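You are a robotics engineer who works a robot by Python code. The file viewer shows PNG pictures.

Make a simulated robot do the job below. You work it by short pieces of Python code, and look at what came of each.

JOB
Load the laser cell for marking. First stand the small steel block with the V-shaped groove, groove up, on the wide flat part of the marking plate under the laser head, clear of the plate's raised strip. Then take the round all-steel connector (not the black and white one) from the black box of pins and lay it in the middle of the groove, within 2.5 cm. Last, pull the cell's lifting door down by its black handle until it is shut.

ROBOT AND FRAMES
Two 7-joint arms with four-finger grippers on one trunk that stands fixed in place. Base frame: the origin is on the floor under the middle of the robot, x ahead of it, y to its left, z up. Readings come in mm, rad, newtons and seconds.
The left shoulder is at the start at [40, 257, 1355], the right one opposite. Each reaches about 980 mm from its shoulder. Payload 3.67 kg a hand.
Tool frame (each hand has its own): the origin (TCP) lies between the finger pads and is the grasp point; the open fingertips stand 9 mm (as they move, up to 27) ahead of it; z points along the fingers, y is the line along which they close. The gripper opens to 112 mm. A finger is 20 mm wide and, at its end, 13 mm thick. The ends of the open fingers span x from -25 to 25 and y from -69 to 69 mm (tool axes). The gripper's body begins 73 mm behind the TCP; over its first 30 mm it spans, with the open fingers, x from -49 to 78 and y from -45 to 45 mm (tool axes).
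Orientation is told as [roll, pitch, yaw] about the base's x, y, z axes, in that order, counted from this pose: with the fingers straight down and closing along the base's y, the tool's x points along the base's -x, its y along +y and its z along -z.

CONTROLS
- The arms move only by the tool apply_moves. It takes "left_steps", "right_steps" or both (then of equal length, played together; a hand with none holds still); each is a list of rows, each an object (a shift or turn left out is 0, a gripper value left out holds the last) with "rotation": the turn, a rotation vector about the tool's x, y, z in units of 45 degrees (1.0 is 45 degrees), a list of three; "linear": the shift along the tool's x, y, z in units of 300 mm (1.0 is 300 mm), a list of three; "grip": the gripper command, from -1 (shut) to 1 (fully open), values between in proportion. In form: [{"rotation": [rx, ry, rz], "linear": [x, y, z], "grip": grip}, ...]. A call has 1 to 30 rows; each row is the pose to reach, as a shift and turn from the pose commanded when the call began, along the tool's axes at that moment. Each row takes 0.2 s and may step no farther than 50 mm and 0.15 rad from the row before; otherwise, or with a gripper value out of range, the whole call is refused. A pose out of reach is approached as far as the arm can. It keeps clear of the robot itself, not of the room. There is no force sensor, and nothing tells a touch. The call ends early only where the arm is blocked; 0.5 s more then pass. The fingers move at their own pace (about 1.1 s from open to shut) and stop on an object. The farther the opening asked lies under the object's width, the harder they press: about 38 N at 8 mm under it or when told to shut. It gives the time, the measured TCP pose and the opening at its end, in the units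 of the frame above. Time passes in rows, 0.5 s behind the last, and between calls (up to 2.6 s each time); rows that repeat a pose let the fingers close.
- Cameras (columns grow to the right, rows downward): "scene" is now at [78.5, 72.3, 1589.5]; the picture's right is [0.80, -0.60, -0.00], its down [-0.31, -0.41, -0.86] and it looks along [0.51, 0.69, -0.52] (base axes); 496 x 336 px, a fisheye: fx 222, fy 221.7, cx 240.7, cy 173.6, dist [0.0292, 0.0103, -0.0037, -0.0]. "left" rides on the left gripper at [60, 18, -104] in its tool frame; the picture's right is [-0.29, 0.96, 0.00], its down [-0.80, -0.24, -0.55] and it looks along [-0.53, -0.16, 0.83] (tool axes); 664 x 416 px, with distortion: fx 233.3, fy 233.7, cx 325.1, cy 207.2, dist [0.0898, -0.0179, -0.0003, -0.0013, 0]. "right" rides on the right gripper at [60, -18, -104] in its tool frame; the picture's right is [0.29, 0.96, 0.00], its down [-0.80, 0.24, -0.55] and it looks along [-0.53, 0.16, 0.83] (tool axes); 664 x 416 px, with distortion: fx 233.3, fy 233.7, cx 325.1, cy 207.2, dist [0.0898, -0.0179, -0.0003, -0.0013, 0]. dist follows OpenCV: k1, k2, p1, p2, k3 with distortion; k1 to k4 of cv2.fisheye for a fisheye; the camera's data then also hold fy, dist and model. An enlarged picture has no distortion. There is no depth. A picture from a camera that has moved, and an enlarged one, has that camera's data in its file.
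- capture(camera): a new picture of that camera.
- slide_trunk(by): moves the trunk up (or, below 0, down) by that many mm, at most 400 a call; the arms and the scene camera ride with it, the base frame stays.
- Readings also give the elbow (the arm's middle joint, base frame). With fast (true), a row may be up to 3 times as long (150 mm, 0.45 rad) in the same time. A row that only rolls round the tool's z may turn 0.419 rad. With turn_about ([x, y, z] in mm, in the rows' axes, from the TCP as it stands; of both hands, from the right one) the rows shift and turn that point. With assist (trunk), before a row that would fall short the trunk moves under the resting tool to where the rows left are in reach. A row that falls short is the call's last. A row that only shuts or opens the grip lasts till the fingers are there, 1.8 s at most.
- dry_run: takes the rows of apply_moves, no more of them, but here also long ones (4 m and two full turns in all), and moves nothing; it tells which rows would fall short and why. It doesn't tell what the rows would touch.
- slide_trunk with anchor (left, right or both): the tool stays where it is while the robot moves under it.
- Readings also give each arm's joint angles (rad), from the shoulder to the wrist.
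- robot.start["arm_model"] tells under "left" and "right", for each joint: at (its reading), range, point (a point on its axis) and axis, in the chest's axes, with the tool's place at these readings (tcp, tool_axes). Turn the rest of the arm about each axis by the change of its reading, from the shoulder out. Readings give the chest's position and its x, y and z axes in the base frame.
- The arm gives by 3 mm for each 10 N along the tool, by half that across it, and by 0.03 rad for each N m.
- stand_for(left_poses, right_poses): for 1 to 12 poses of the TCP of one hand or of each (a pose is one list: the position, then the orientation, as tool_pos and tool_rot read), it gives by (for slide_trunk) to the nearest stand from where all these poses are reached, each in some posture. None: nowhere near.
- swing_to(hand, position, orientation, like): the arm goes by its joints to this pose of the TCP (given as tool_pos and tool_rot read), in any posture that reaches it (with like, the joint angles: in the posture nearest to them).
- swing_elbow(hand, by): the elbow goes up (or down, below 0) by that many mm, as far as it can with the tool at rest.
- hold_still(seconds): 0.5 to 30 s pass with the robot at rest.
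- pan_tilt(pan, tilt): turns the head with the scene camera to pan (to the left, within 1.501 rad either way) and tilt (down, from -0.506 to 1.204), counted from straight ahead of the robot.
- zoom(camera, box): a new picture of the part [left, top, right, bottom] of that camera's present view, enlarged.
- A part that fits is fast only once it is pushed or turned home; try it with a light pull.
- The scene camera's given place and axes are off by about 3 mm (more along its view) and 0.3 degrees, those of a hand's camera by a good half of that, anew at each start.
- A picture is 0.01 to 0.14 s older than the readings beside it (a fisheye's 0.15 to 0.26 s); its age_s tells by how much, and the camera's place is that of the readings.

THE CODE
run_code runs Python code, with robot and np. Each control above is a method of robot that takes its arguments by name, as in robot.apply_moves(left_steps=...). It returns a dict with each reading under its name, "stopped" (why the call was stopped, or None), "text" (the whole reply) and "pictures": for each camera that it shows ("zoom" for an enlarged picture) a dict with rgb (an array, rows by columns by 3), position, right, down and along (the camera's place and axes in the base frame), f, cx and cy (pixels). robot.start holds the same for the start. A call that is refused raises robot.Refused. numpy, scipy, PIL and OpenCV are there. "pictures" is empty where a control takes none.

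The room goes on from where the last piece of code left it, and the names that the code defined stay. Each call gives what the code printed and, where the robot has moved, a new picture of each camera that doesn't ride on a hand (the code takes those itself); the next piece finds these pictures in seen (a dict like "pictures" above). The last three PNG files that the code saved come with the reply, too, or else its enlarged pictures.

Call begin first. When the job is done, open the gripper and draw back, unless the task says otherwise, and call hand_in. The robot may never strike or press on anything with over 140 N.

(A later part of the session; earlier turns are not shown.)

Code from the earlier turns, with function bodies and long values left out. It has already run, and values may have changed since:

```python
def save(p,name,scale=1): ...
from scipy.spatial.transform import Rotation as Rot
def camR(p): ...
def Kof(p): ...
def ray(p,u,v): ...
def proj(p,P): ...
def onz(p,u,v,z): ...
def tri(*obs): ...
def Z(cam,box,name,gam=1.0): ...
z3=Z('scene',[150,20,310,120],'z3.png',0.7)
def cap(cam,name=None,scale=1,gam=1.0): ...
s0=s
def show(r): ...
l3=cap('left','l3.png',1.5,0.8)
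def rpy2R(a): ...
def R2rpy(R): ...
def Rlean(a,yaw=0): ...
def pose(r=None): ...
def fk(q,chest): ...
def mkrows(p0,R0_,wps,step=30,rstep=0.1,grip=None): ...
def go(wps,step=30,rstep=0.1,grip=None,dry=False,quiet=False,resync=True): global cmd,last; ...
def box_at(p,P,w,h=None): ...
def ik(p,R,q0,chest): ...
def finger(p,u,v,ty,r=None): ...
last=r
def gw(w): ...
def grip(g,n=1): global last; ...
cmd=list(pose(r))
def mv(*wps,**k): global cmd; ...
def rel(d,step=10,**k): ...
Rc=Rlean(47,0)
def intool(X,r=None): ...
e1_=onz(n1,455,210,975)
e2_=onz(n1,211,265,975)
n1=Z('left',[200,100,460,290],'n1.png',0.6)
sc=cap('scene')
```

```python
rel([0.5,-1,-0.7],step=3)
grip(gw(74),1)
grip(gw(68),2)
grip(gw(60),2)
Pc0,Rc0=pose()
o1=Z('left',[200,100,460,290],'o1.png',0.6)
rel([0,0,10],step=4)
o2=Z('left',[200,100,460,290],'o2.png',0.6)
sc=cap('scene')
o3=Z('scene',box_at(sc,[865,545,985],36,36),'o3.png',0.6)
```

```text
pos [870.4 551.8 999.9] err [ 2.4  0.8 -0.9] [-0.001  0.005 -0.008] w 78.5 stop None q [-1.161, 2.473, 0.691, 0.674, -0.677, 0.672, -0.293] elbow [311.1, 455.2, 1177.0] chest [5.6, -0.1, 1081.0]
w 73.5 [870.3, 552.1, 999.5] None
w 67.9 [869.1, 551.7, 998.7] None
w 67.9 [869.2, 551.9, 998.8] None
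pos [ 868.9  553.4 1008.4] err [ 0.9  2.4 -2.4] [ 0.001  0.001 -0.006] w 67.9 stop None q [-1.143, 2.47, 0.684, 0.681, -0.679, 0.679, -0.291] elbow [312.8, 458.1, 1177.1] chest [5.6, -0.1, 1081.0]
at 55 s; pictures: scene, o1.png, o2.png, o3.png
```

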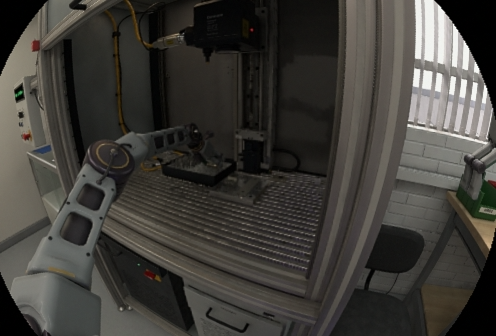

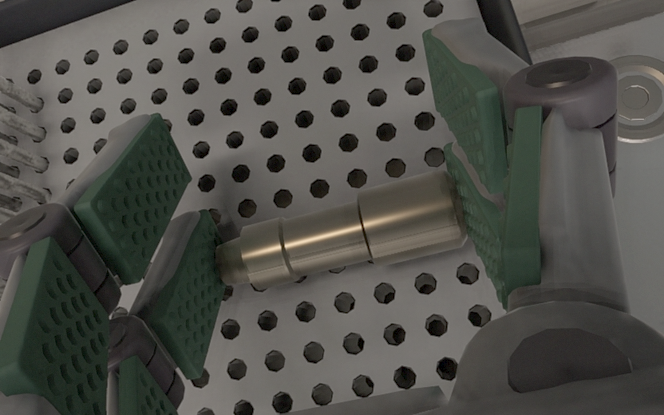

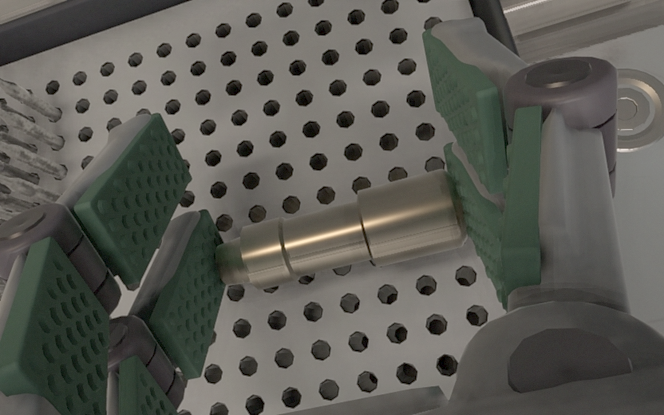

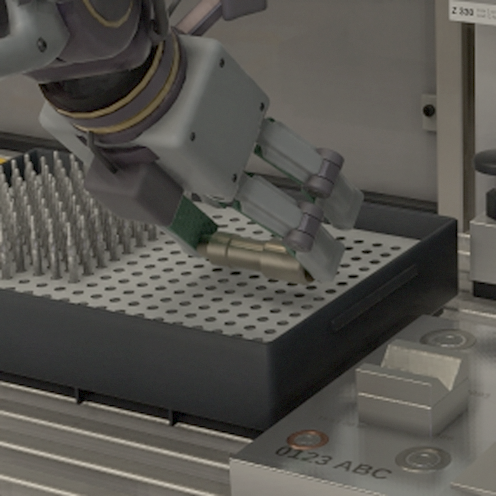

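```python
go([([864,551,1045],Rc),([808,429,1045],Rc),([808,429,1022],Rc)],step=14)
p1=Z('left',[200,100,460,290],'p1.png',0.6)
sc=cap('scene')
p3=Z('scene',box_at(sc,[810,430,985],40,40),'p3.png',0.6)
```

```text
pos [ 811.   430.5 1019.9] err [ 3.   1.5 -2.1] [-0.005  0.006 -0.006] w 67.9 stop None q [-0.784, 2.424, 0.496, 1.304, -1.122, 0.527, 0.333] elbow [253.6, 475.4, 1254.4] chest [4.4, 1.8, 1077.1]
at 59 s; pictures: scene, p1.png, p3.png
```

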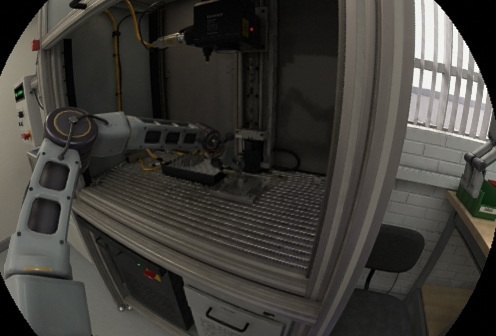

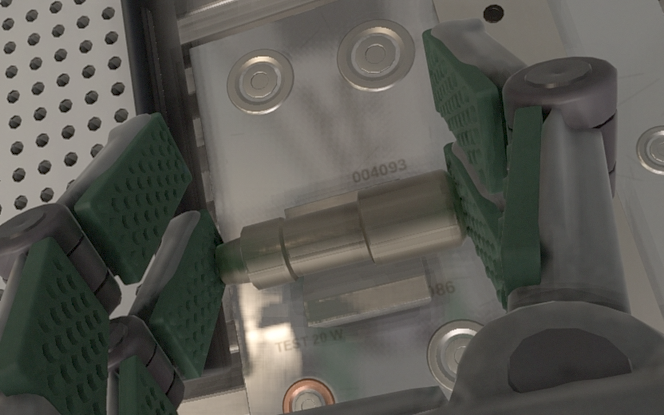

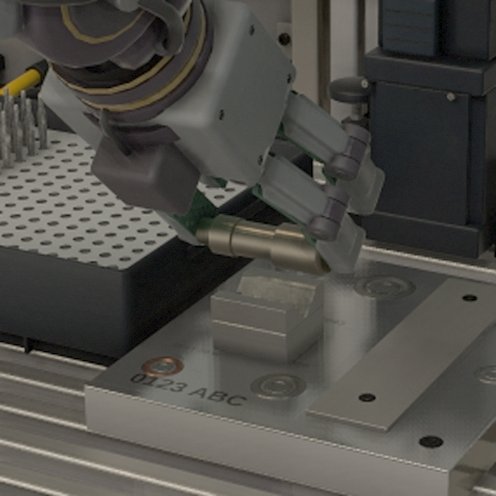

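```python
print([onz(p1,*uv,974.5).round(1) for uv in [(285,210),(309,327),(431,302)]])
zc=pose()[0][2]-23.8
print([onz(p1,*uv,zc).round(1) for uv in [(464,207),(219,263),(358,191),(372,264),(278,217),(293,283)]])
rel([-1.3,-0.5,-10],step=4)
rel([0,0,-4],step=2)
p1=Z('left',[200,100,460,290],'p1.png',0.6)
sc=cap('scene')
p3=Z('scene',box_at(sc,[810,430,985],36,36),'p3.png',0.6)
```

```text
[array([827.5, 448.2, 974.5]), array([788.3, 448. , 974.5]), array([787.5, 409.5, 974.5])]
[array([808.6, 395.1, 996.1]), array([810.3, 465.6, 996.1]), array([820.5, 421.7, 996.1]), array([799.4, 422.6, 996.1]), array([819.1, 445.8, 996.1]), array([799.5, 445.2, 996.1])]
pos [ 808.2  429.9 1009.3] err [ 1.5  1.4 -2.7] [-0.001  0.    -0.005] w 67.9 stop None q [-0.78, 2.426, 0.469, 1.328, -1.143, 0.492, 0.361] elbow [254.2, 476.4, 1251.8] chest [4.3, 1.8, 1077.1]
pos [ 808.8  428.4 1006.5] err [ 2.1 -0.1 -1.5] [-0.001  0.    -0.006] w 67.9 stop None q [-0.78, 2.426, 0.463, 1.333, -1.147, 0.483, 0.37] elbow [256.8, 476.5, 1250.9] chest [4.4, 1.8, 1077.1]
at 61 s; pictures: scene, p1.png, p3.png
```

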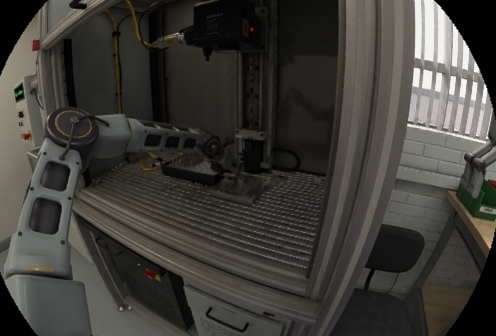

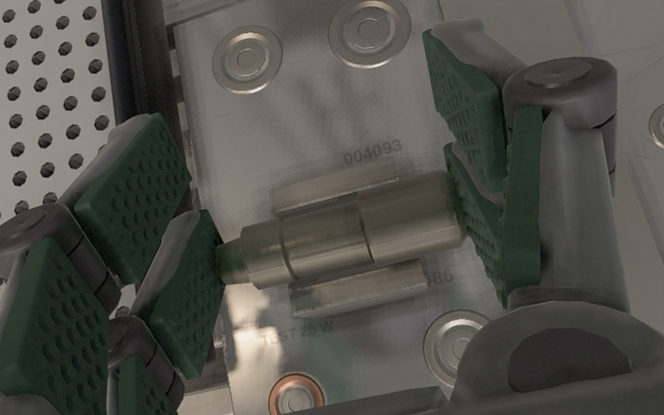

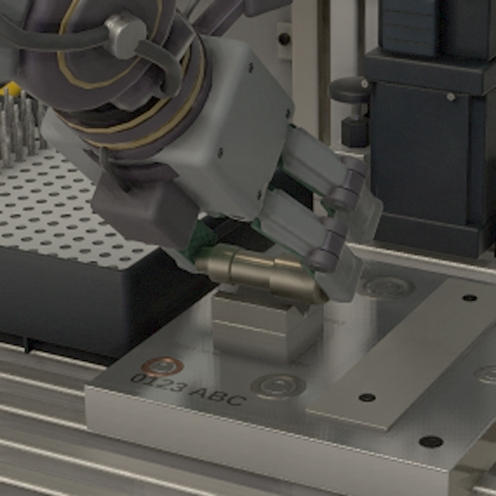

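```python
print([onz(p1,*uv,974.5).round(1) for uv in [(270,192),(396,156),(296,318),(428,287)]])
rel([-0.3,1.5,-2.5],step=2)
rel([0,0,-2])
rel([0,0,-2])
p1=Z('left',[200,100,460,290],'p1.png',0.6)
sc=cap('scene')
p3=Z('scene',box_at(sc,[810,430,985],36,36),'p3.png',0.6)
```

```text
[array([827.9, 446.8, 974.5]), array([828.4, 406.9, 974.5]), array([788.4, 446.2, 974.5]), array([788.6, 407.5, 974.5])]
pos [ 809.4  431.1 1003. ] err [ 3.   1.1 -2.5] [ 0.     0.001 -0.005] w 67.9 stop None q [-0.784, 2.424, 0.463, 1.333, -1.147, 0.478, 0.367] elbow [254.0, 479.1, 1249.3] chest [4.5, 1.9, 1077.1]
pos [ 808.7  430.4 1001.5] err [ 2.3  0.4 -2. ] [-0.003 -0.001 -0.007] w 67.9 stop None q [-0.789, 2.424, 0.463, 1.332, -1.148, 0.473, 0.368] elbow [252.9, 478.2, 1253.1] chest [4.4, 1.8, 1077.1]
pos [ 808.8  430.2 1001.3] err [ 2.4  0.2 -0.2] [-0.001 -0.002 -0.007] w 67.9 stop None q [-0.789, 2.426, 0.461, 1.332, -1.148, 0.471, 0.37] elbow [252.4, 476.5, 1255.0] chest [4.3, 1.8, 1077.1]
at 63 s; pictures: scene, p1.png, p3.png
```

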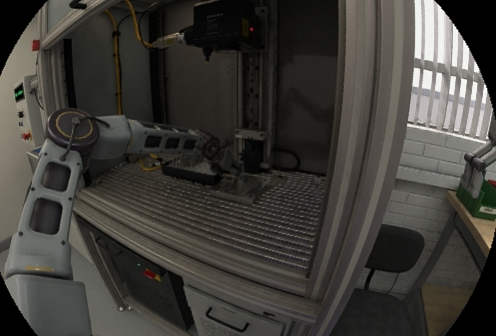

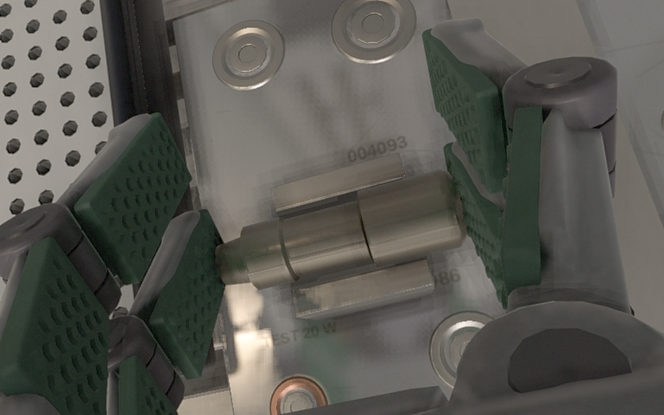

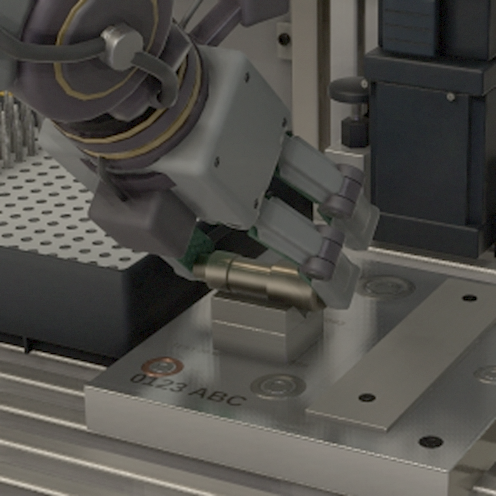

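```python
rel([0,0,1])
grip(gw(73),2)
grip(gw(79),2)
p0=Z('left',[200,100,460,290],'p0.png',0.6)
rel([0,0,20],step=5)
rel([-15,0,40],step=15)
p1=Z('left',[200,100,460,290],'p1.png',0.6)
sc=cap('scene')
p3=Z('scene',box_at(sc,[810,430,985],36,36),'p3.png',0.6)
```

```text
pos [ 808.4  430.3 1001.1] err [ 2.   0.3 -1.4] [-0.001  0.001 -0.007] w 67.9 stop None q [-0.789, 2.424, 0.461, 1.332, -1.147, 0.473, 0.368] elbow [257.7, 479.9, 1251.6] chest [4.3, 1.6, 1077.1]
w 73.3 [808.3, 430.0, 1000.2] None
w 78.9 [808.0, 429.6, 1000.2] None
pos [ 807.4  431.8 1021.5] err [ 1.   1.8 -1. ] [-0.002  0.002 -0.005] w 78.9 stop None q [-0.773, 2.41, 0.494, 1.325, -1.15, 0.522, 0.353] elbow [250.8, 478.5, 1254.6] chest [4.2, 1.7, 1077.4]
pos [ 791.5  432.3 1060.7] err [ 0.1  2.3 -1.8] [-0.001  0.002 -0.005] w 78.9 stop None q [-0.686, 2.391, 0.489, 1.356, -1.138, 0.586, 0.337] elbow [231.0, 484.0, 1266.7] chest [3.9, 1.7, 1077.3]
at 67 s; pictures: scene, p0.png, p1.png, p3.png
```

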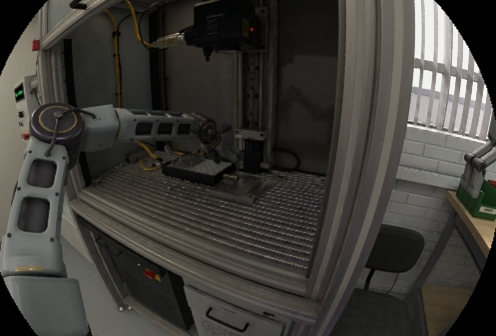

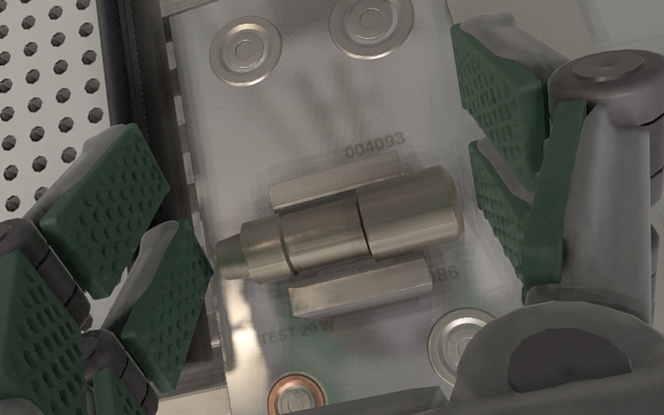

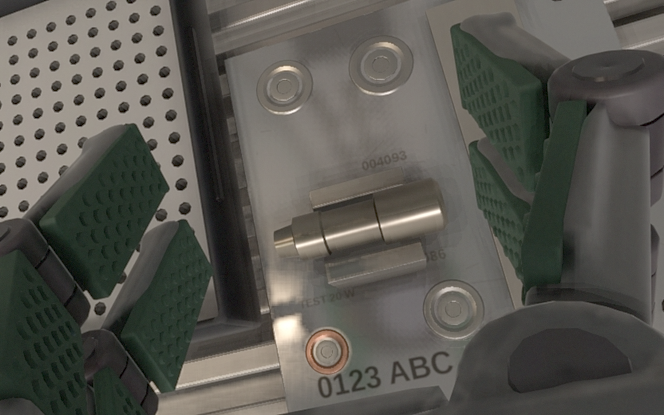

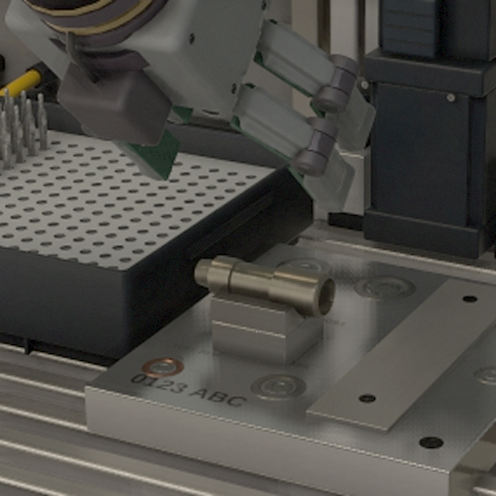

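```python
cc=[onz(p1,*uv,977) for uv in [(275,242),(443,203)]]; bb=[onz(p1,*uv,974.5) for uv in [(310,193),(402,168),(330,286),(426,263)]]
print(np.round(cc,1),np.mean(cc,0),np.round(bb,1),np.mean(bb,0))
go([([700,432,1130],Rlean(47)),([560,440,1200],Rlean(47))],step=30,grip=1)
robot.pan_tilt(pan=0.95,tilt=-0.3)
sd=cap('scene','sd.png',2,0.75)
q1=Z('scene',box_at(sd,[400,540,1587],150,150),'q1.png',0.7)
```

```text
[[810.9 465.6 977. ]
 [809.1 396.7 977. ]] [810.02818011 431.15496165 977.        ] [[828.3 447.5 974.5]
 [828.2 408.4 974.5]
 [788.4 447.5 974.5]
 [788.3 408.8 974.5]] [808.29122736 428.04819239 974.5       ]
pos [ 561.8  441.9 1200. ] err [1.8 1.9 0. ] [-0.003 -0.001 -0.008] w 111.9 stop None q [0.257, 2.063, 0.154, 1.918, -1.286, 1.012, 0.44] elbow [26.0, 561.1, 1252.4] chest [1.0, 0.2, 1079.6]
at 71 s; pictures: scene, sd.png, q1.png
```

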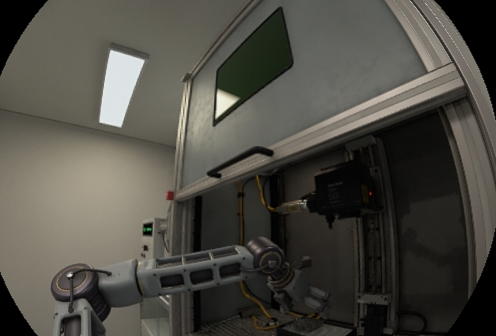

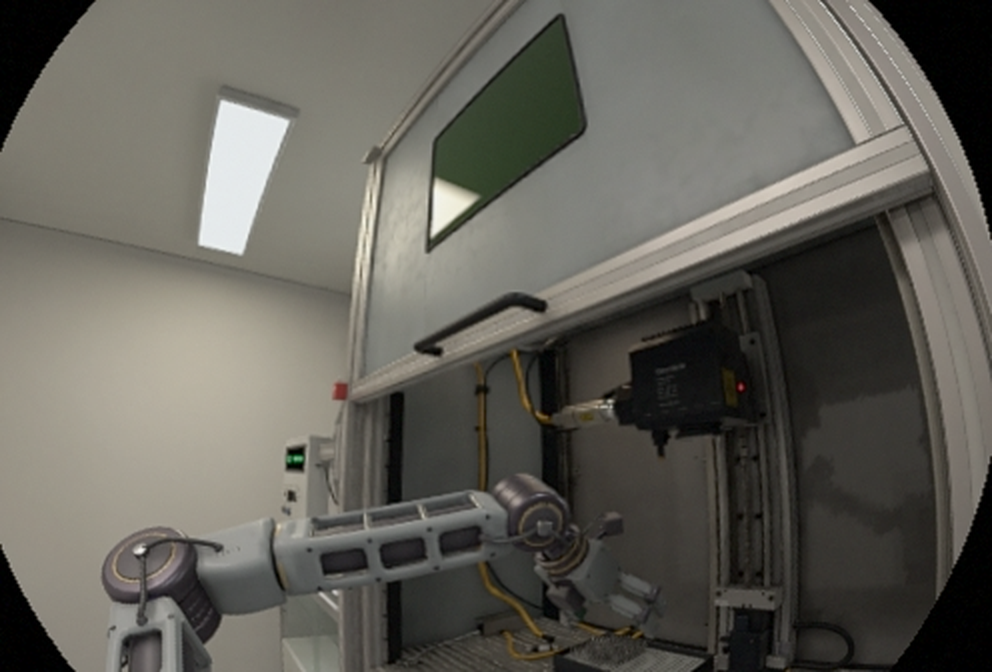

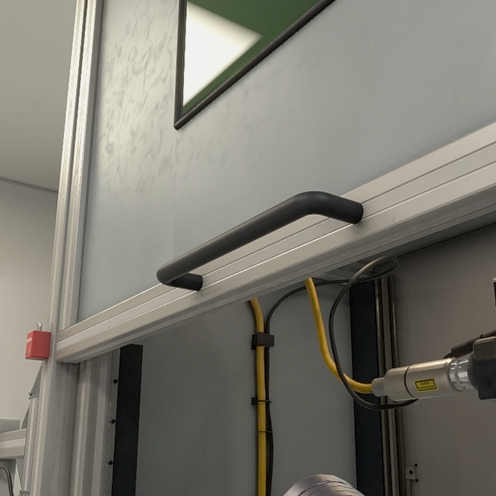

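```python
print('left bend',tri((q1,165,276),(z3,174,226)))
print('right foot',tri((q1,357,213),(z3,368,227)))
for uv in [(165,276),(197,283),(308,201),(357,213),(240,236)]: print(uv,onz(q1,*uv,1585).round(1))
robot.pan_tilt(pan=0.95,tilt=0.55)
se=cap('scene','se.png',2,0.75)
q2=Z('scene',box_at(se,[440,900,930],90,90),'q2.png',0.7)
robot.pan_tilt(pan=0.2,tilt=0.75)
sf=cap('scene')
q3=Z('scene',box_at(sf,[440,80,930],110,110),'q3.png',0.7)
```

```text
left bend (array([ 371.3,  645.4, 1586.1]), [0.8, 0.8])
right foot (array([ 410.7,  413.3, 1586. ]), [0.9, 0.9])
(165, 276) [ 368.8  642.4 1585. ]
(197, 283) [ 407.4  645.5 1585. ]
(308, 201) [ 364.4  414.6 1585. ]
(357, 213) [ 409.5  410.8 1585. ]
(240, 236) [ 365.3  504.2 1585. ]
at 74 s; pictures: scene, se.png, q2.png, q3.png
```

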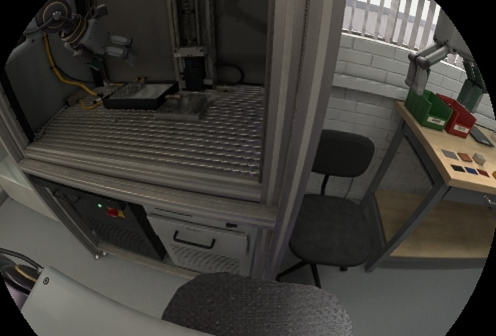

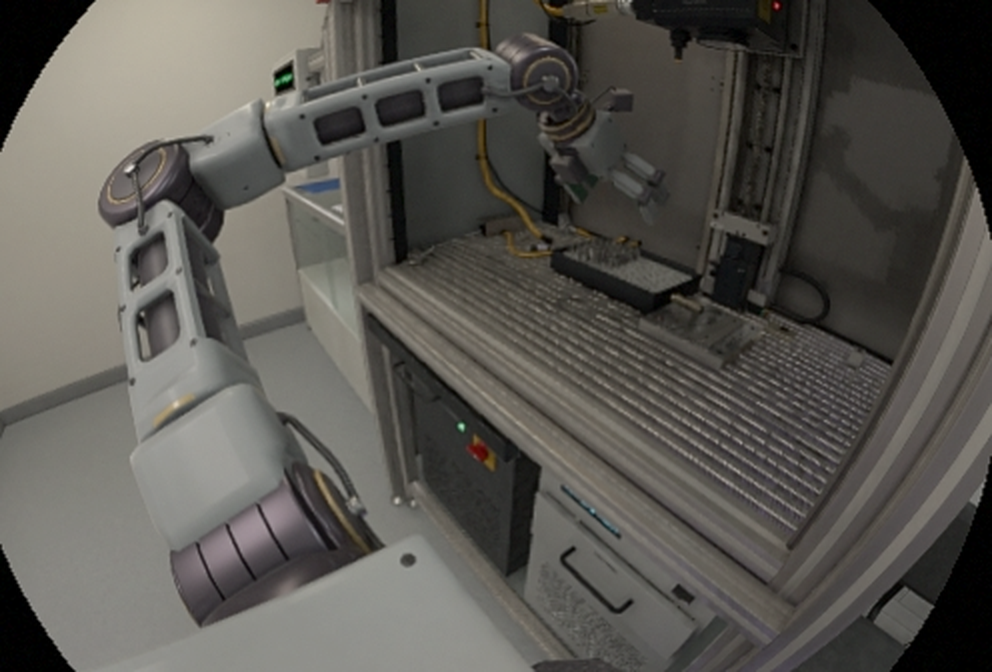

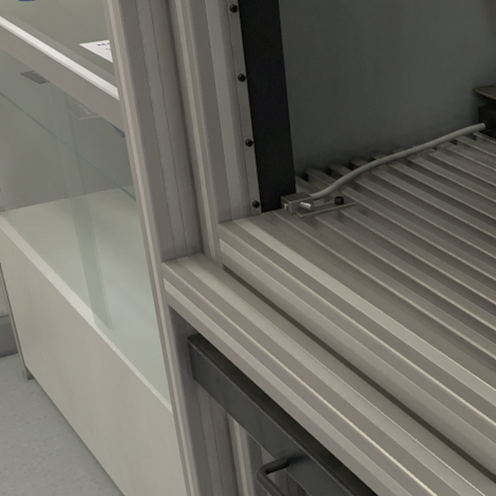

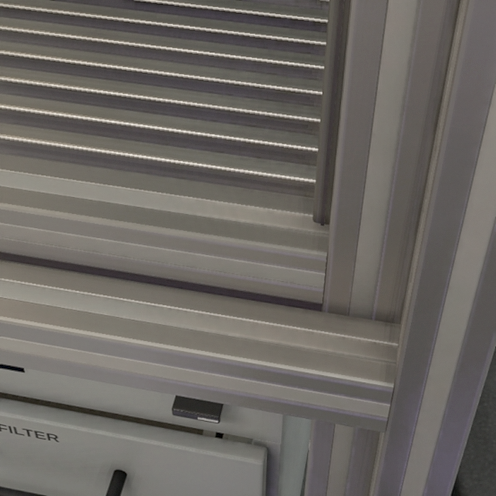

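```python
def onx(p,u,v,x):
    o,d=ray(p,u,v); return (o+d*(x-o[0])/d[0]).round(1)
print(onx(q3,393,385,410),onx(q2,163,263,410),tri((q3,393,385),(l3,343/1.5,235/1.5)),tri((q2,163,263),(s0,457/2.5,475/2.5)))
print(onx(q1,56,362,411),onx(q1,56,335,411))
def Rh(side,yaw=0,pitch=0):
    R=np.array([[0,side,0],[0,0,side],[1,0,0.]]).T
    return Rot.from_euler('z',yaw,degrees=True).as_matrix()@Rot.from_euler('y',pitch,degrees=True).as_matrix()@R
def dry(wps):
    p0,Rr=cmd
    rows=[{'linear':(Rr.T@(np.array(p,float)-p0)/300).tolist(),'rotation':(Rot.from_matrix(Rr.T@R).as_rotvec()/(np.pi/4)).tolist()} for p,R in wps]
    print(robot.dry_run(left_steps=rows)['text'])
for side in (1,-1):
    print('side',side)
    dry([([420,540,1260],Rlean(70)),([300,560,1300],Rh(side)),([360,560,1300],Rh(side)),([360,560,1200],Rh(side)),([360,560,1100],Rh(side)),([360,560,1000],Rh(side)),([360,560,890],Rh(side)),([290,560,890],Rh(side))])
    q=np.array(last['left_joint angles'])
    for P in ([300,560,1300],[360,560,1300],[360,560,1200],[360,560,1100],[360,560,1000],[360,560,890],[290,560,890]):
        q,e=ik(np.array(P),Rh(side),q,np.array([4,0,1080])); print(P,q,e,fk(q,np.array([4,0,1080]))[2][3].round())
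robot.pan_tilt(pan=1.5,tilt=0.5)
sg=cap('scene','sg.png',2,0.75)
```

```text
[410.   -4.8 871.6] [ 410.  1074.   876.5] (array([411.7,  -4.2, 867.6]), [1.3, 1.3]) (array([ 414. , 1077.1,  874.9]), [2.9, 2.9])
[ 411.  1065.5 1561.9] [ 411.  1076.1 1605. ]
side 1
every row is in reach
[300, 560, 1300] [ 0.31  0.92  1.29  2.27 -1.74  1.66  1.64] 0.0 [107. 555. 905.]
[360, 560, 1300] [ 0.28  0.93  1.14  2.24 -1.83  1.52  1.64] 0.0 [105. 556. 906.]
[360, 560, 1200] [ 0.17  0.6   1.22  2.38 -1.85  1.5   1.44] 0.0 [ 98. 480. 814.]
[360, 560, 1100] [ 0.06  0.27  1.26  2.45 -1.84  1.44  1.18] 0.0 [ 71. 380. 752.]
[360, 560, 1000] [-0.01 -0.02  1.27  2.42 -1.8   1.37  0.86] 0.0 [ 47. 280. 729.]
[360, 560, 890] [-0.05 -0.23  1.27  2.3  -1.73  1.33  0.51] 0.0 [ 33. 206. 732.]
[290, 560, 890] [-0.13 -0.26  1.43  2.33 -1.56  1.41  0.49] 0.0 [  1. 197. 735.]
side -1
every row is in reach
[300, 560, 1300] [ 1.86  2.45 -0.97  2.27 -1.04  0.75 -1.68] 0.0 [-208.  501. 1026.]
[360, 560, 1300] [ 1.73  2.34 -0.98  2.24 -1.17  0.62 -1.58] 0.0 [-185.  528. 1063.]
[360, 560, 1200] [ 1.85  2.49 -1.29  2.38 -1.17  0.48 -1.76] 0.0 [-213.  494. 1017.]
[360, 560, 1100] [ 1.87  2.56 -1.57  2.41 -1.11  0.37 -2.06] 18.3 [-223.  476.  999.]
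[360, 560, 1000] [ 1.69  2.56 -1.8   2.39 -0.34  0.18 -2.99] 26.2 [-233.  476. 1040.]
[360, 560, 890] [ 1.82  2.56 -2.09  2.32 -0.57  0.16 -2.99] 39.0 [-225.  473.  996.]
[290, 560, 890] [ 1.6   2.56 -1.94  2.29 -0.42  0.3  -2.99] 85.5 [-237.  475. 1061.]
at 76 s; pictures: scene, sg.png
```

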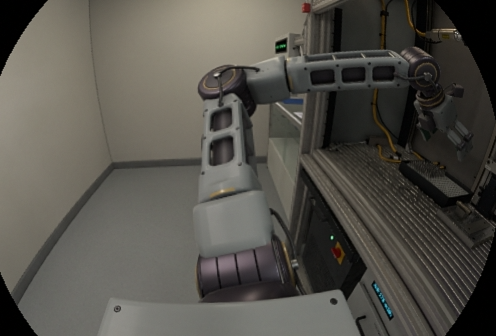

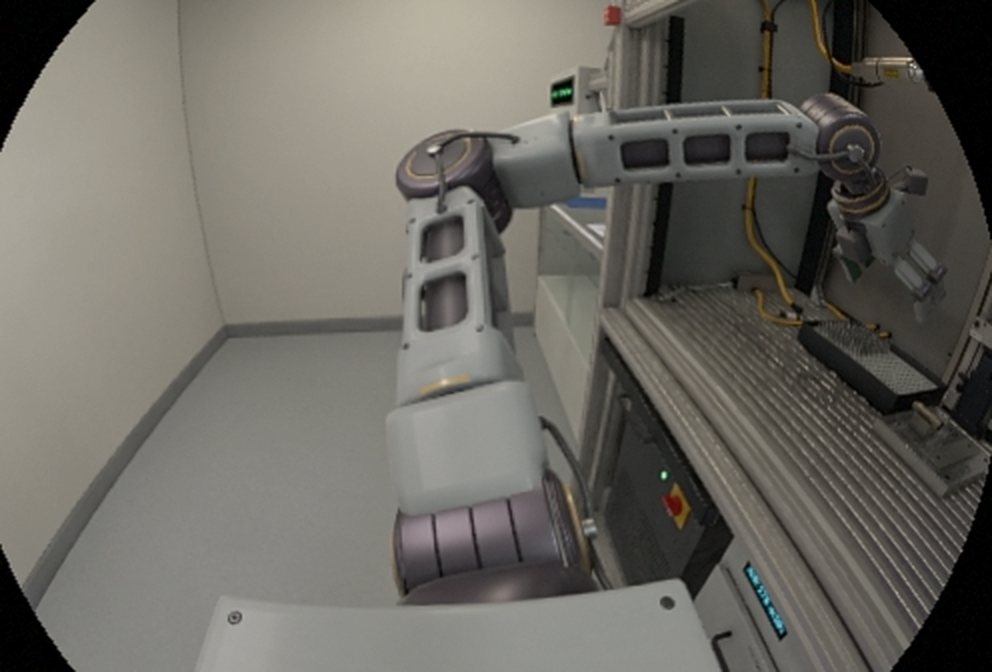

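```python
Rd=Rh(1)
go([([450,530,1250],Rlean(70))],step=30)
go([([300,570,1300],Rd)],step=30,rstep=0.09)
robot.pan_tilt(pan=1.1,tilt=0.1)
```

```text
pos [ 451.2  532.8 1247.4] err [ 1.2  2.8 -2.6] [-0.004  0.003 -0.008] w 111.9 stop None q [1.203, 2.206, -0.682, 2.14, -1.215, 0.705, 0.173] elbow [-132.4, 552.6, 1172.3] chest [1.8, 0.9, 1079.9]
pos [ 301.8  573.6 1298.5] err [ 1.8  3.6 -1.5] [ 0.003  0.005 -0.006] w 111.9 stop None q [1.908, 2.414, -1.004, 2.238, -1.065, 0.78, 1.442] elbow [-196.5, 512.4, 1015.1] chest [2.0, 2.8, 1077.8]
at 84 s; pictures: scene
```

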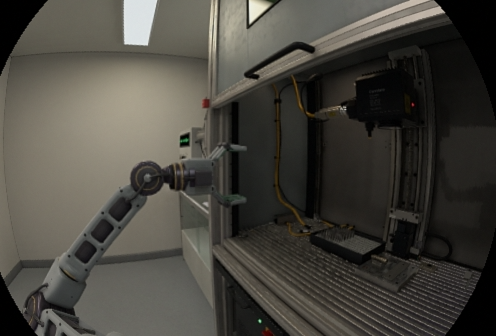

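```python
for y in (570,600):
    dry([([360,y,z],Rd) for z in (1300,1400,1300,1250,1200,1150,1100,1050,1000,950,890)]+[([300,y,890],Rd)])
sh=cap('scene')
t1=Z('scene',[185,85,235,135],'t1.png',0.7)
ll=cap('left','ll.png',1.5,0.7)
```

```text
left hand would fall short: row 7, 8, 9, 10, 11, 12 (row 7: joint 2 at its end (1 is at the shoulder); short by 34.0 mm and 0.0 rad; another posture of the arm reaches the last pose; with assist the robot looks for a place from which the rows are in reach)
left hand would fall short: row 7, 8, 9 (row 7: joint 2 at its end (1 is at the shoulder); short by 10.0 mm and 0.0 rad; another posture of the arm reaches the last pose; with assist the robot looks for a place from which the rows are in reach)
at 84 s; pictures: scene, t1.png, ll.png
```

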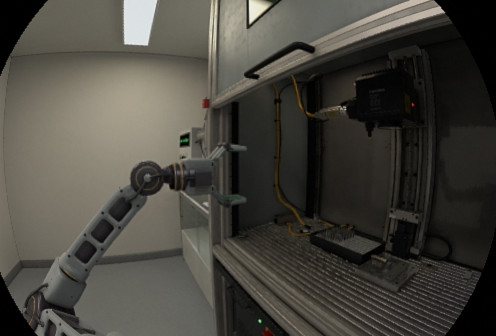

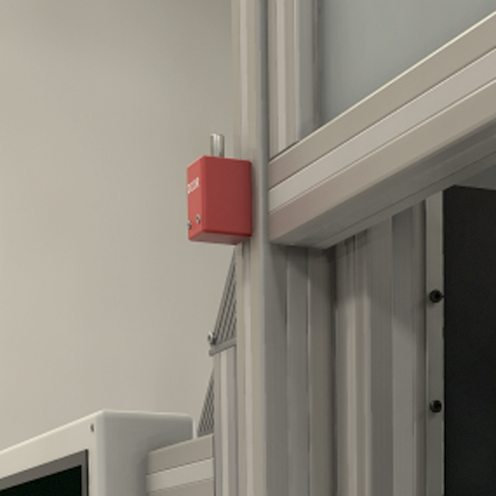

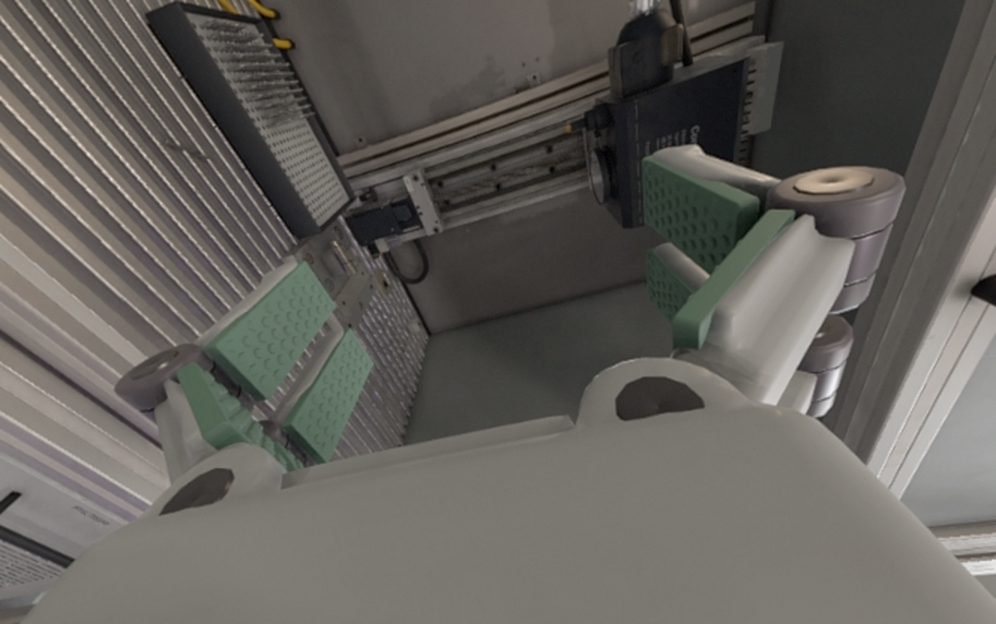

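```python
go([([300,580,1240],Rd)],step=30)
qq,e=ik(np.array([300,580,1240]),Rd,np.array([0.2,0.7,1.25,2.3,-1.8,1.55,1.5]),np.array([4,0,1080])); print(qq,e)
try:
    r=robot.swing_to(hand='left',position=[300,580,1240],orientation=R2rpy(Rd).tolist(),like=qq.tolist()); last=r; print(r['text'])
    cmd=[np.array([300.,580,1240]),Rd]
    dry([([360,570,z],Rd) for z in (1300,1400,1300,1250,1200,1150,1100,1050,1000,950,890)]+[([300,570,890],Rd)])
except robot.Refused as ex_: print(ex_)
```

```text
pos [ 300.1  582.2 1240.1] err [0.1 2.2 0.1] [ 0.003  0.001 -0.004] w 111.9 stop None q [2.063, 2.508, -1.208, 2.309, -1.105, 0.773, 1.333] elbow [-198.3, 489.3, 967.4] chest [1.9, 1.2, 1079.4]
[ 0.22  0.74  1.37  2.31 -1.73  1.65  1.49] 0.0
time: 96.8
left_tool_pos: [300.4, 580.4, 1240.5]
left_tool_rot: [1.572, -0.002, -1.574]
left_grip_width: 111.9
left_joint angles: [-0.934, 0.674, 1.885, 2.318, -1.216, 0.873, 1.408]
left_elbow: [-174.4, 499.3, 936.6]
right_tool_pos: [450.7, -256.1, 1219.6]
right_tool_rot: [0.0, 0.001, -0.002]
right_grip_width: 111.9
right_joint angles: [-0.216, 2.421, 0.737, 1.702, 2.457, -1.745, 0.639]
right_elbow: [124.2, -472.5, 1345.6]
trunk travel left (down, up): [-200.0, 314.0]
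chest position: [1.1, 1.2, 1080.6]
chest axes: [[1.0, 0.0, -0.0018], [0.0, 1.0, -0.0009], [0.0018, 0.0009, 1.0]]
head pan, tilt: [1.098, 0.098]
every row is in reach
at 97 s; pictures: scene
```

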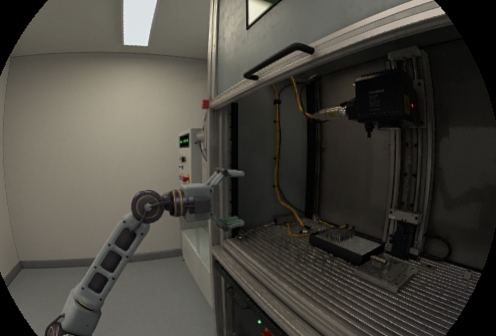

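```python
r=robot.slide_trunk(by=220); last=r; show(r)
mv(([295,560,1586],Rd),step=25)
u0=cap('left','u0.png',1.5,0.8)
robot.pan_tilt(pan=0.95,tilt=0.1)
sh=cap('scene')
u1=Z('scene',box_at(sh,[350,540,1586],110,110),'u1.png',0.7)
```

```text
{'stopped': None, 'time': 100.1, 'left_tool_pos': [300.3, 580.0, 1458.1], 'left_tool_rot': [1.572, -0.002, -1.574], 'left_grip_width': 111.9, 'left_joint angles': [-0.948, 0.672, 1.894, 2.318, -1.208, 0.866, 1.407], 'left_elbow': [-173.3, 497.4, 1156.6], 'trunk travel left (down, up)': [-420.0, 94.0], 'chest position': [3.1, 2.5, 1297.1]}
pos [ 294.8  559.7 1587.2] err [-0.2 -0.3  1.2] [-0.003  0.005  0.006] w 111.9 stop None q [-0.784, 1.098, 2.068, 2.138, -1.407, 1.213, 1.724] elbow [-66.4, 581.3, 1214.7] chest [3.1, 2.8, 1297.5]
at 103 s; pictures: scene, u0.png, u1.png
```

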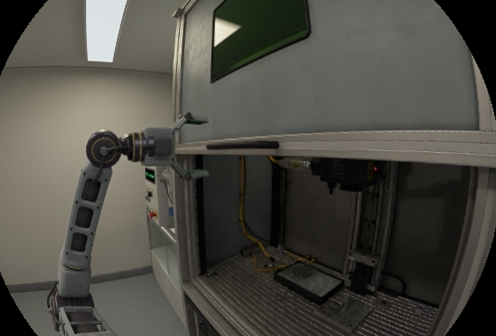

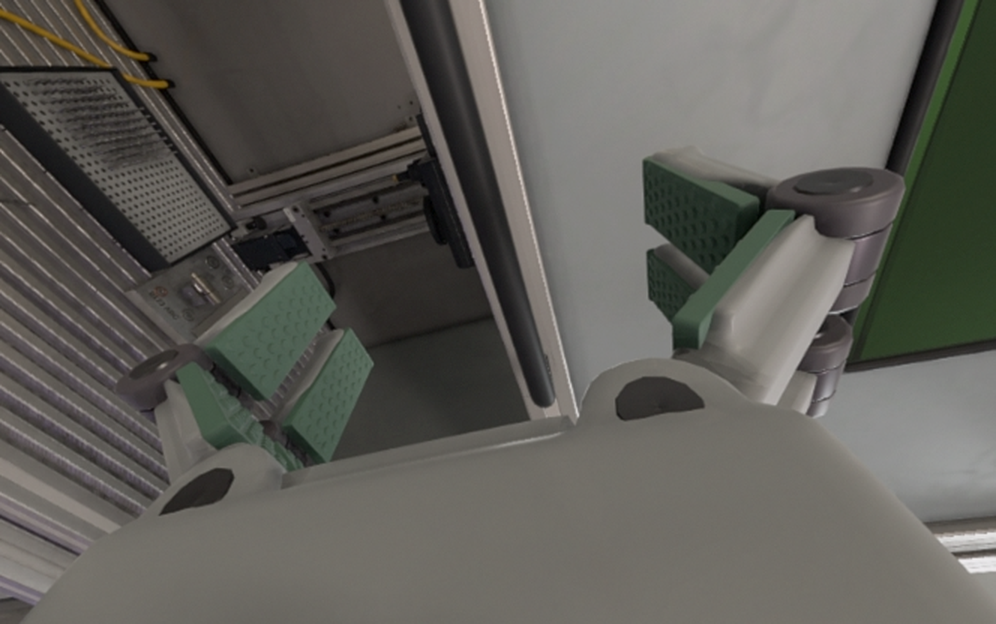

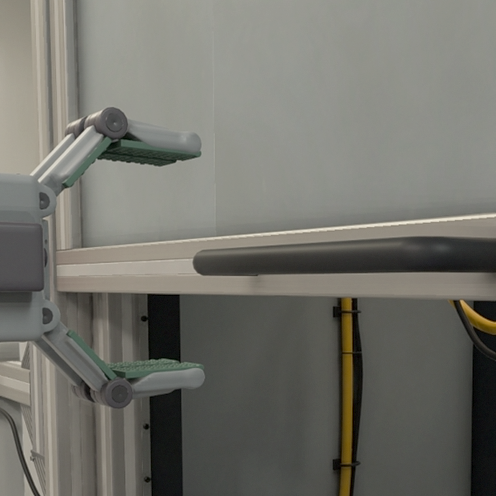

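```python
print([onx(u0,u/1.5,v/1.5,366) for u,v in [(400,2),(449,2),(470,220),(506,220),(530,390),(552,390)]])
print([onx(u1,u,v,366) for u,v in [(205,251),(205,275),(400,239),(400,271)]])
print(tri((u1,204,263),(q1,165,276)),tri((u1,420,254),(q1,308,201),(u0,541/1.5,395/1.5)))
go([([300,560,1530],Rd)],step=25)
u2=cap('left','u2.png',1.5,0.8)
```

```text
[array([ 366. ,  647.6, 1580.4]), array([ 366. ,  642.8, 1597.6]), array([ 366. ,  564.8, 1579.7]), array([ 366. ,  559.6, 1597.2]), array([ 366. ,  437.4, 1582. ]), array([ 366. ,  433.2, 1596.7])]
[array([ 366. ,  634.5, 1594.8]), array([ 366.,  635., 1579.]), array([ 366. ,  430.9, 1595. ]), array([ 366. ,  430.8, 1579.6])]
(array([ 372.4,  649. , 1587.3]), [0.2, 0.2]) (array([ 372. ,  423.2, 1588.3]), [0.7, 1.4, 0.8])
pos [ 298.8  558.6 1530.1] err [-1.2 -1.4  0.1] [-0.002  0.003  0.005] w 111.9 stop None q [-0.738, 0.93, 1.943, 2.257, -1.393, 1.121, 1.66] elbow [-94.9, 557.8, 1169.5] chest [3.2, 2.8, 1297.6]
at 104 s; pictures: scene, u2.png
```

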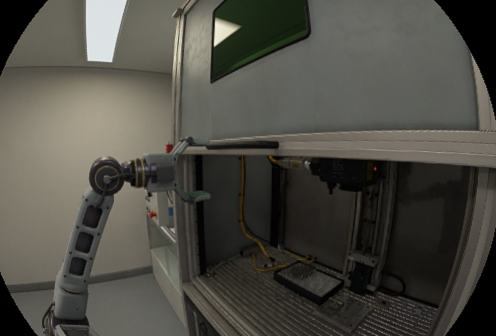

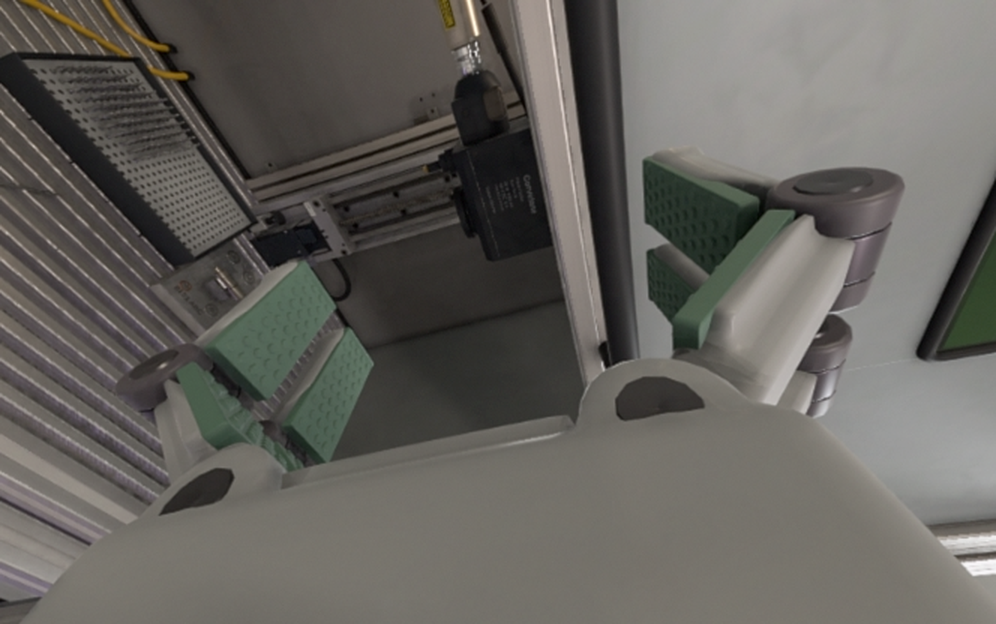

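```python
for x in (360,366,372,378):
    print(x,np.mean([onx(u0,u/1.5,v/1.5,x)[2] for u,v in [(470,220),(506,220)]]),np.mean([onx(u2,u/1.5,v/1.5,x)[2] for u,v in [(591,200),(629,200)]]))
for x in (405,411,417,423):
    print('rail top',x,onx(u0,522/1.5,180/1.5,x)[2],'rail bottom',onx(u0,415/1.5,85/1.5,x)[2],onx(u2,531/1.5,30/1.5,x)[2])
go([([300,560,1587],Rd),([362,560,1587],Rd)],step=15,grip=gw(70))
u3=cap('left','u3.png',1.5,0.8)
sh=cap('scene')
u1=Z('scene',box_at(sh,[350,540,1586],80,80),'u1.png',0.7)
```

```text
360 1589.1 1588.7
366 1588.45 1590.1
372 1587.85 1591.6
378 1587.1999999999998 1593.0
rail top 405 1610.1 rail bottom 1568.7 1571.6
rail top 411 1610.2 rail bottom 1567.6 1572.3
rail top 417 1610.3 rail bottom 1566.6 1572.9
rail top 423 1610.4 rail bottom 1565.5 1573.6
pos [ 363.   559.  1585.8] err [ 1.  -1.  -1.2] [-0.002  0.003  0.005] w 69.5 stop None q [-0.82, 1.178, 1.953, 2.108, -1.518, 1.089, 1.763] elbow [-48.8, 592.2, 1232.1] chest [2.2, 0.9, 1297.3]
at 106 s; pictures: scene, u3.png, u1.png
```

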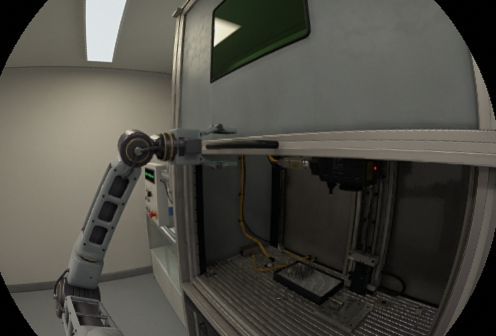

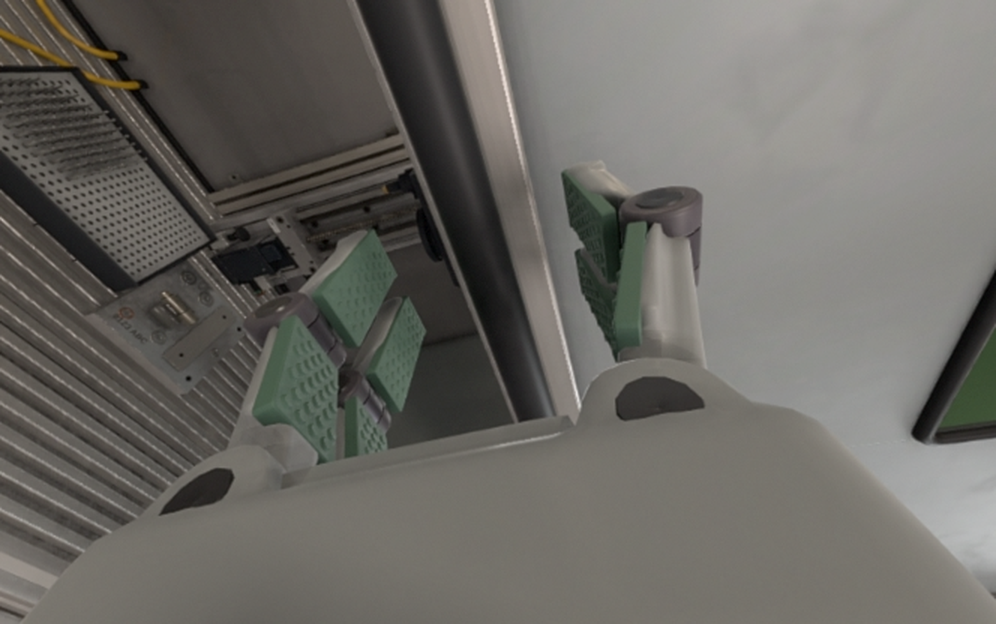

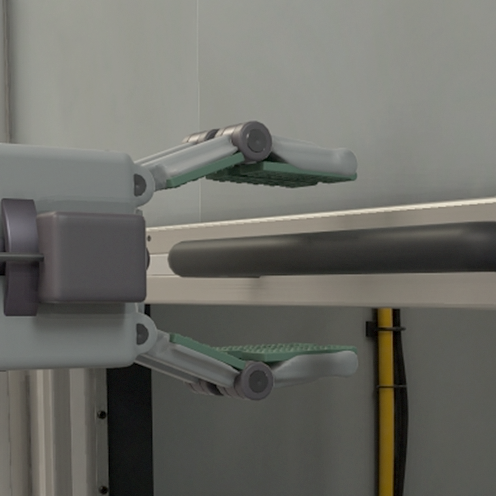

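```python
rel([-1,0,2])
grip(gw(28),1); grip(-1,3)
rel([0,0,-15],step=4)
rel([0,0,-15],step=4)
sh=cap('scene')
u1=Z('scene',box_at(sh,[350,540,1560],80,80),'u1.png',0.7)
```

```text
pos [ 361.8  560.1 1588.9] err [ 0.8  0.1 -0.1] [-0.002  0.003  0.005] w 69.5 stop None q [-0.817, 1.185, 1.957, 2.101, -1.517, 1.096, 1.763] elbow [-45.5, 592.2, 1235.8] chest [2.1, 0.9, 1297.3]
w 28.4 [362.3, 560.1, 1589.2] None
w 17.2 [362.1, 561.6, 1589.5] None
pos [ 362.1  560.  1578.2] err [1.1 0.  4.2] [-0.002 -0.004  0.003] w 17.2 stop None q [-0.819, 1.141, 1.932, 2.133, -1.511, 1.061, 1.749] elbow [-56.0, 588.6, 1228.7] chest [2.9, 1.8, 1300.0]
pos [ 361.1  559.8 1563.5] err [ 0.1 -0.2  4.5] [-0.002 -0.005  0.003] w 17.2 stop None q [-0.812, 1.096, 1.902, 2.166, -1.51, 1.033, 1.738] elbow [-63.4, 584.3, 1214.8] chest [2.9, 1.8, 1299.8]
at 111 s; pictures: scene, u1.png
```

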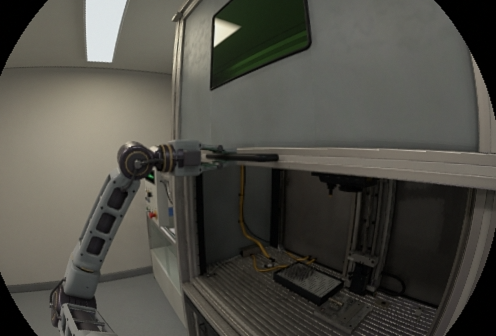

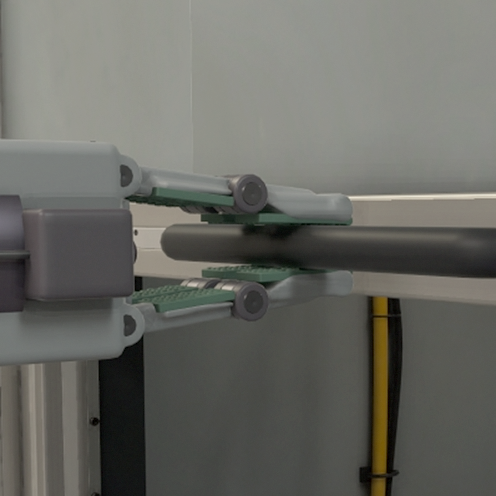

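```python
rel([0,0,-120],step=12)
sh=cap('scene')
v0=Z('scene',box_at(sh,[810,430,975],40,40),'v0.png',0.6)
r=robot.slide_trunk(by=-110); last=r; show(r)
cmd[0]=cmd[0]+[0,0,-110]
r=robot.slide_trunk(by=-110); last=r; show(r)
cmd[0]=cmd[0]+[0,0,-110]
print(cmd[0])
robot.pan_tilt(pan=0.9,tilt=0.5)
sh=cap('scene')
u1=Z('scene',box_at(sh,[350,540,1220],80,80),'u1.png',0.7)
v1=Z('scene',box_at(sh,[810,430,975],40,40),'v1.png',0.6)
```

```text
pos [ 362.   560.3 1442.6] err [1.  0.3 3.6] [ 0.001 -0.009  0.007] w 17.2 stop None q [-0.808, 0.771, 1.681, 2.363, -1.496, 0.827, 1.569] elbow [-126.6, 523.6, 1142.8] chest [2.1, 0.4, 1298.0]
{'stopped': None, 'time': 115.6, 'left_tool_pos': [361.3, 560.4, 1331.0], 'left_tool_rot': [1.576, 0.0, -1.567], 'left_grip_width': 17.2, 'left_joint angles': [-0.808, 0.771, 1.682, 2.365, -1.496, 0.833, 1.571], 'left_elbow': [-128.8, 525.1, 1033.4], 'trunk travel left (down, up)': [-310.0, 204.0], 'chest position': [2.7, 0.9, 1187.5]}
{'stopped': None, 'time': 117.5, 'left_tool_pos': [360.2, 560.7, 1221.9], 'left_tool_rot': [1.575, 0.0, -1.567], 'left_grip_width': 17.2, 'left_joint angles': [-0.812, 0.771, 1.682, 2.363, -1.496, 0.831, 1.571], 'left_elbow': [-131.5, 526.3, 922.8], 'trunk travel left (down, up)': [-200.0, 314.0], 'chest position': [2.4, 1.9, 1079.2]}
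[ 361.  560. 1219.]
at 119 s; pictures: scene, v0.png, u1.png, v1.png
```

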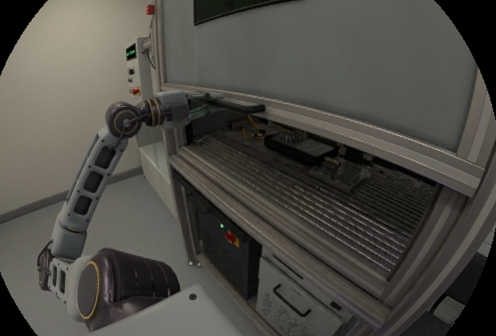

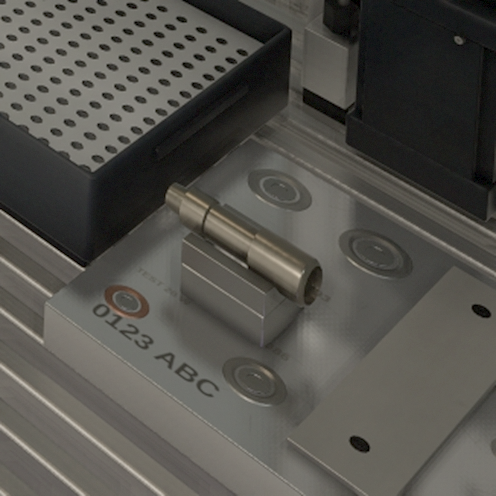

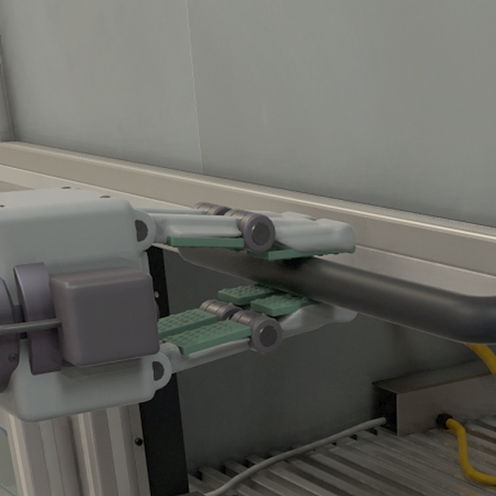

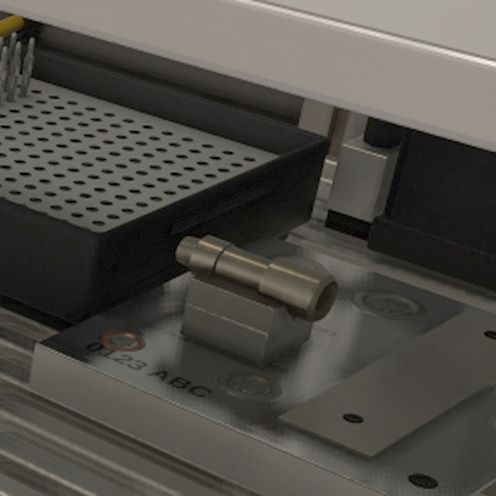

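```python
dry([([361,560,z],Rd) for z in (1150,1100,1050,1000,950,885)]+[([300,560,895],Rd)])
rel([0,0,-130],step=12)
rel([0,0,-135],step=12)
robot.pan_tilt(pan=0.7,tilt=0.75)
sh=cap('scene')
u1=Z('scene',box_at(sh,[380,540,920],90,90),'u1.png',0.7)
u2=Z('scene',box_at(sh,[410,40,890],70,70),'u2.png',0.7)
```

```text
every row is in reach
pos [ 361.2  560.5 1094.9] err [0.2 0.5 5.9] [ 0.001 -0.008  0.007] w 17.2 stop None q [-0.775, 0.456, 1.375, 2.454, -1.482, 0.688, 1.223] elbow [-167.4, 439.7, 859.6] chest [2.3, 0.7, 1079.5]
pos [361.  560.1 958.1] err [0.  0.1 4.1] [ 0.001 -0.008  0.007] w 17.2 stop None q [-0.719, 0.185, 1.086, 2.388, -1.389, 0.656, 0.726] elbow [-173.3, 349.8, 816.7] chest [2.1, 1.1, 1079.1]
at 125 s; pictures: scene, u1.png, u2.png
```

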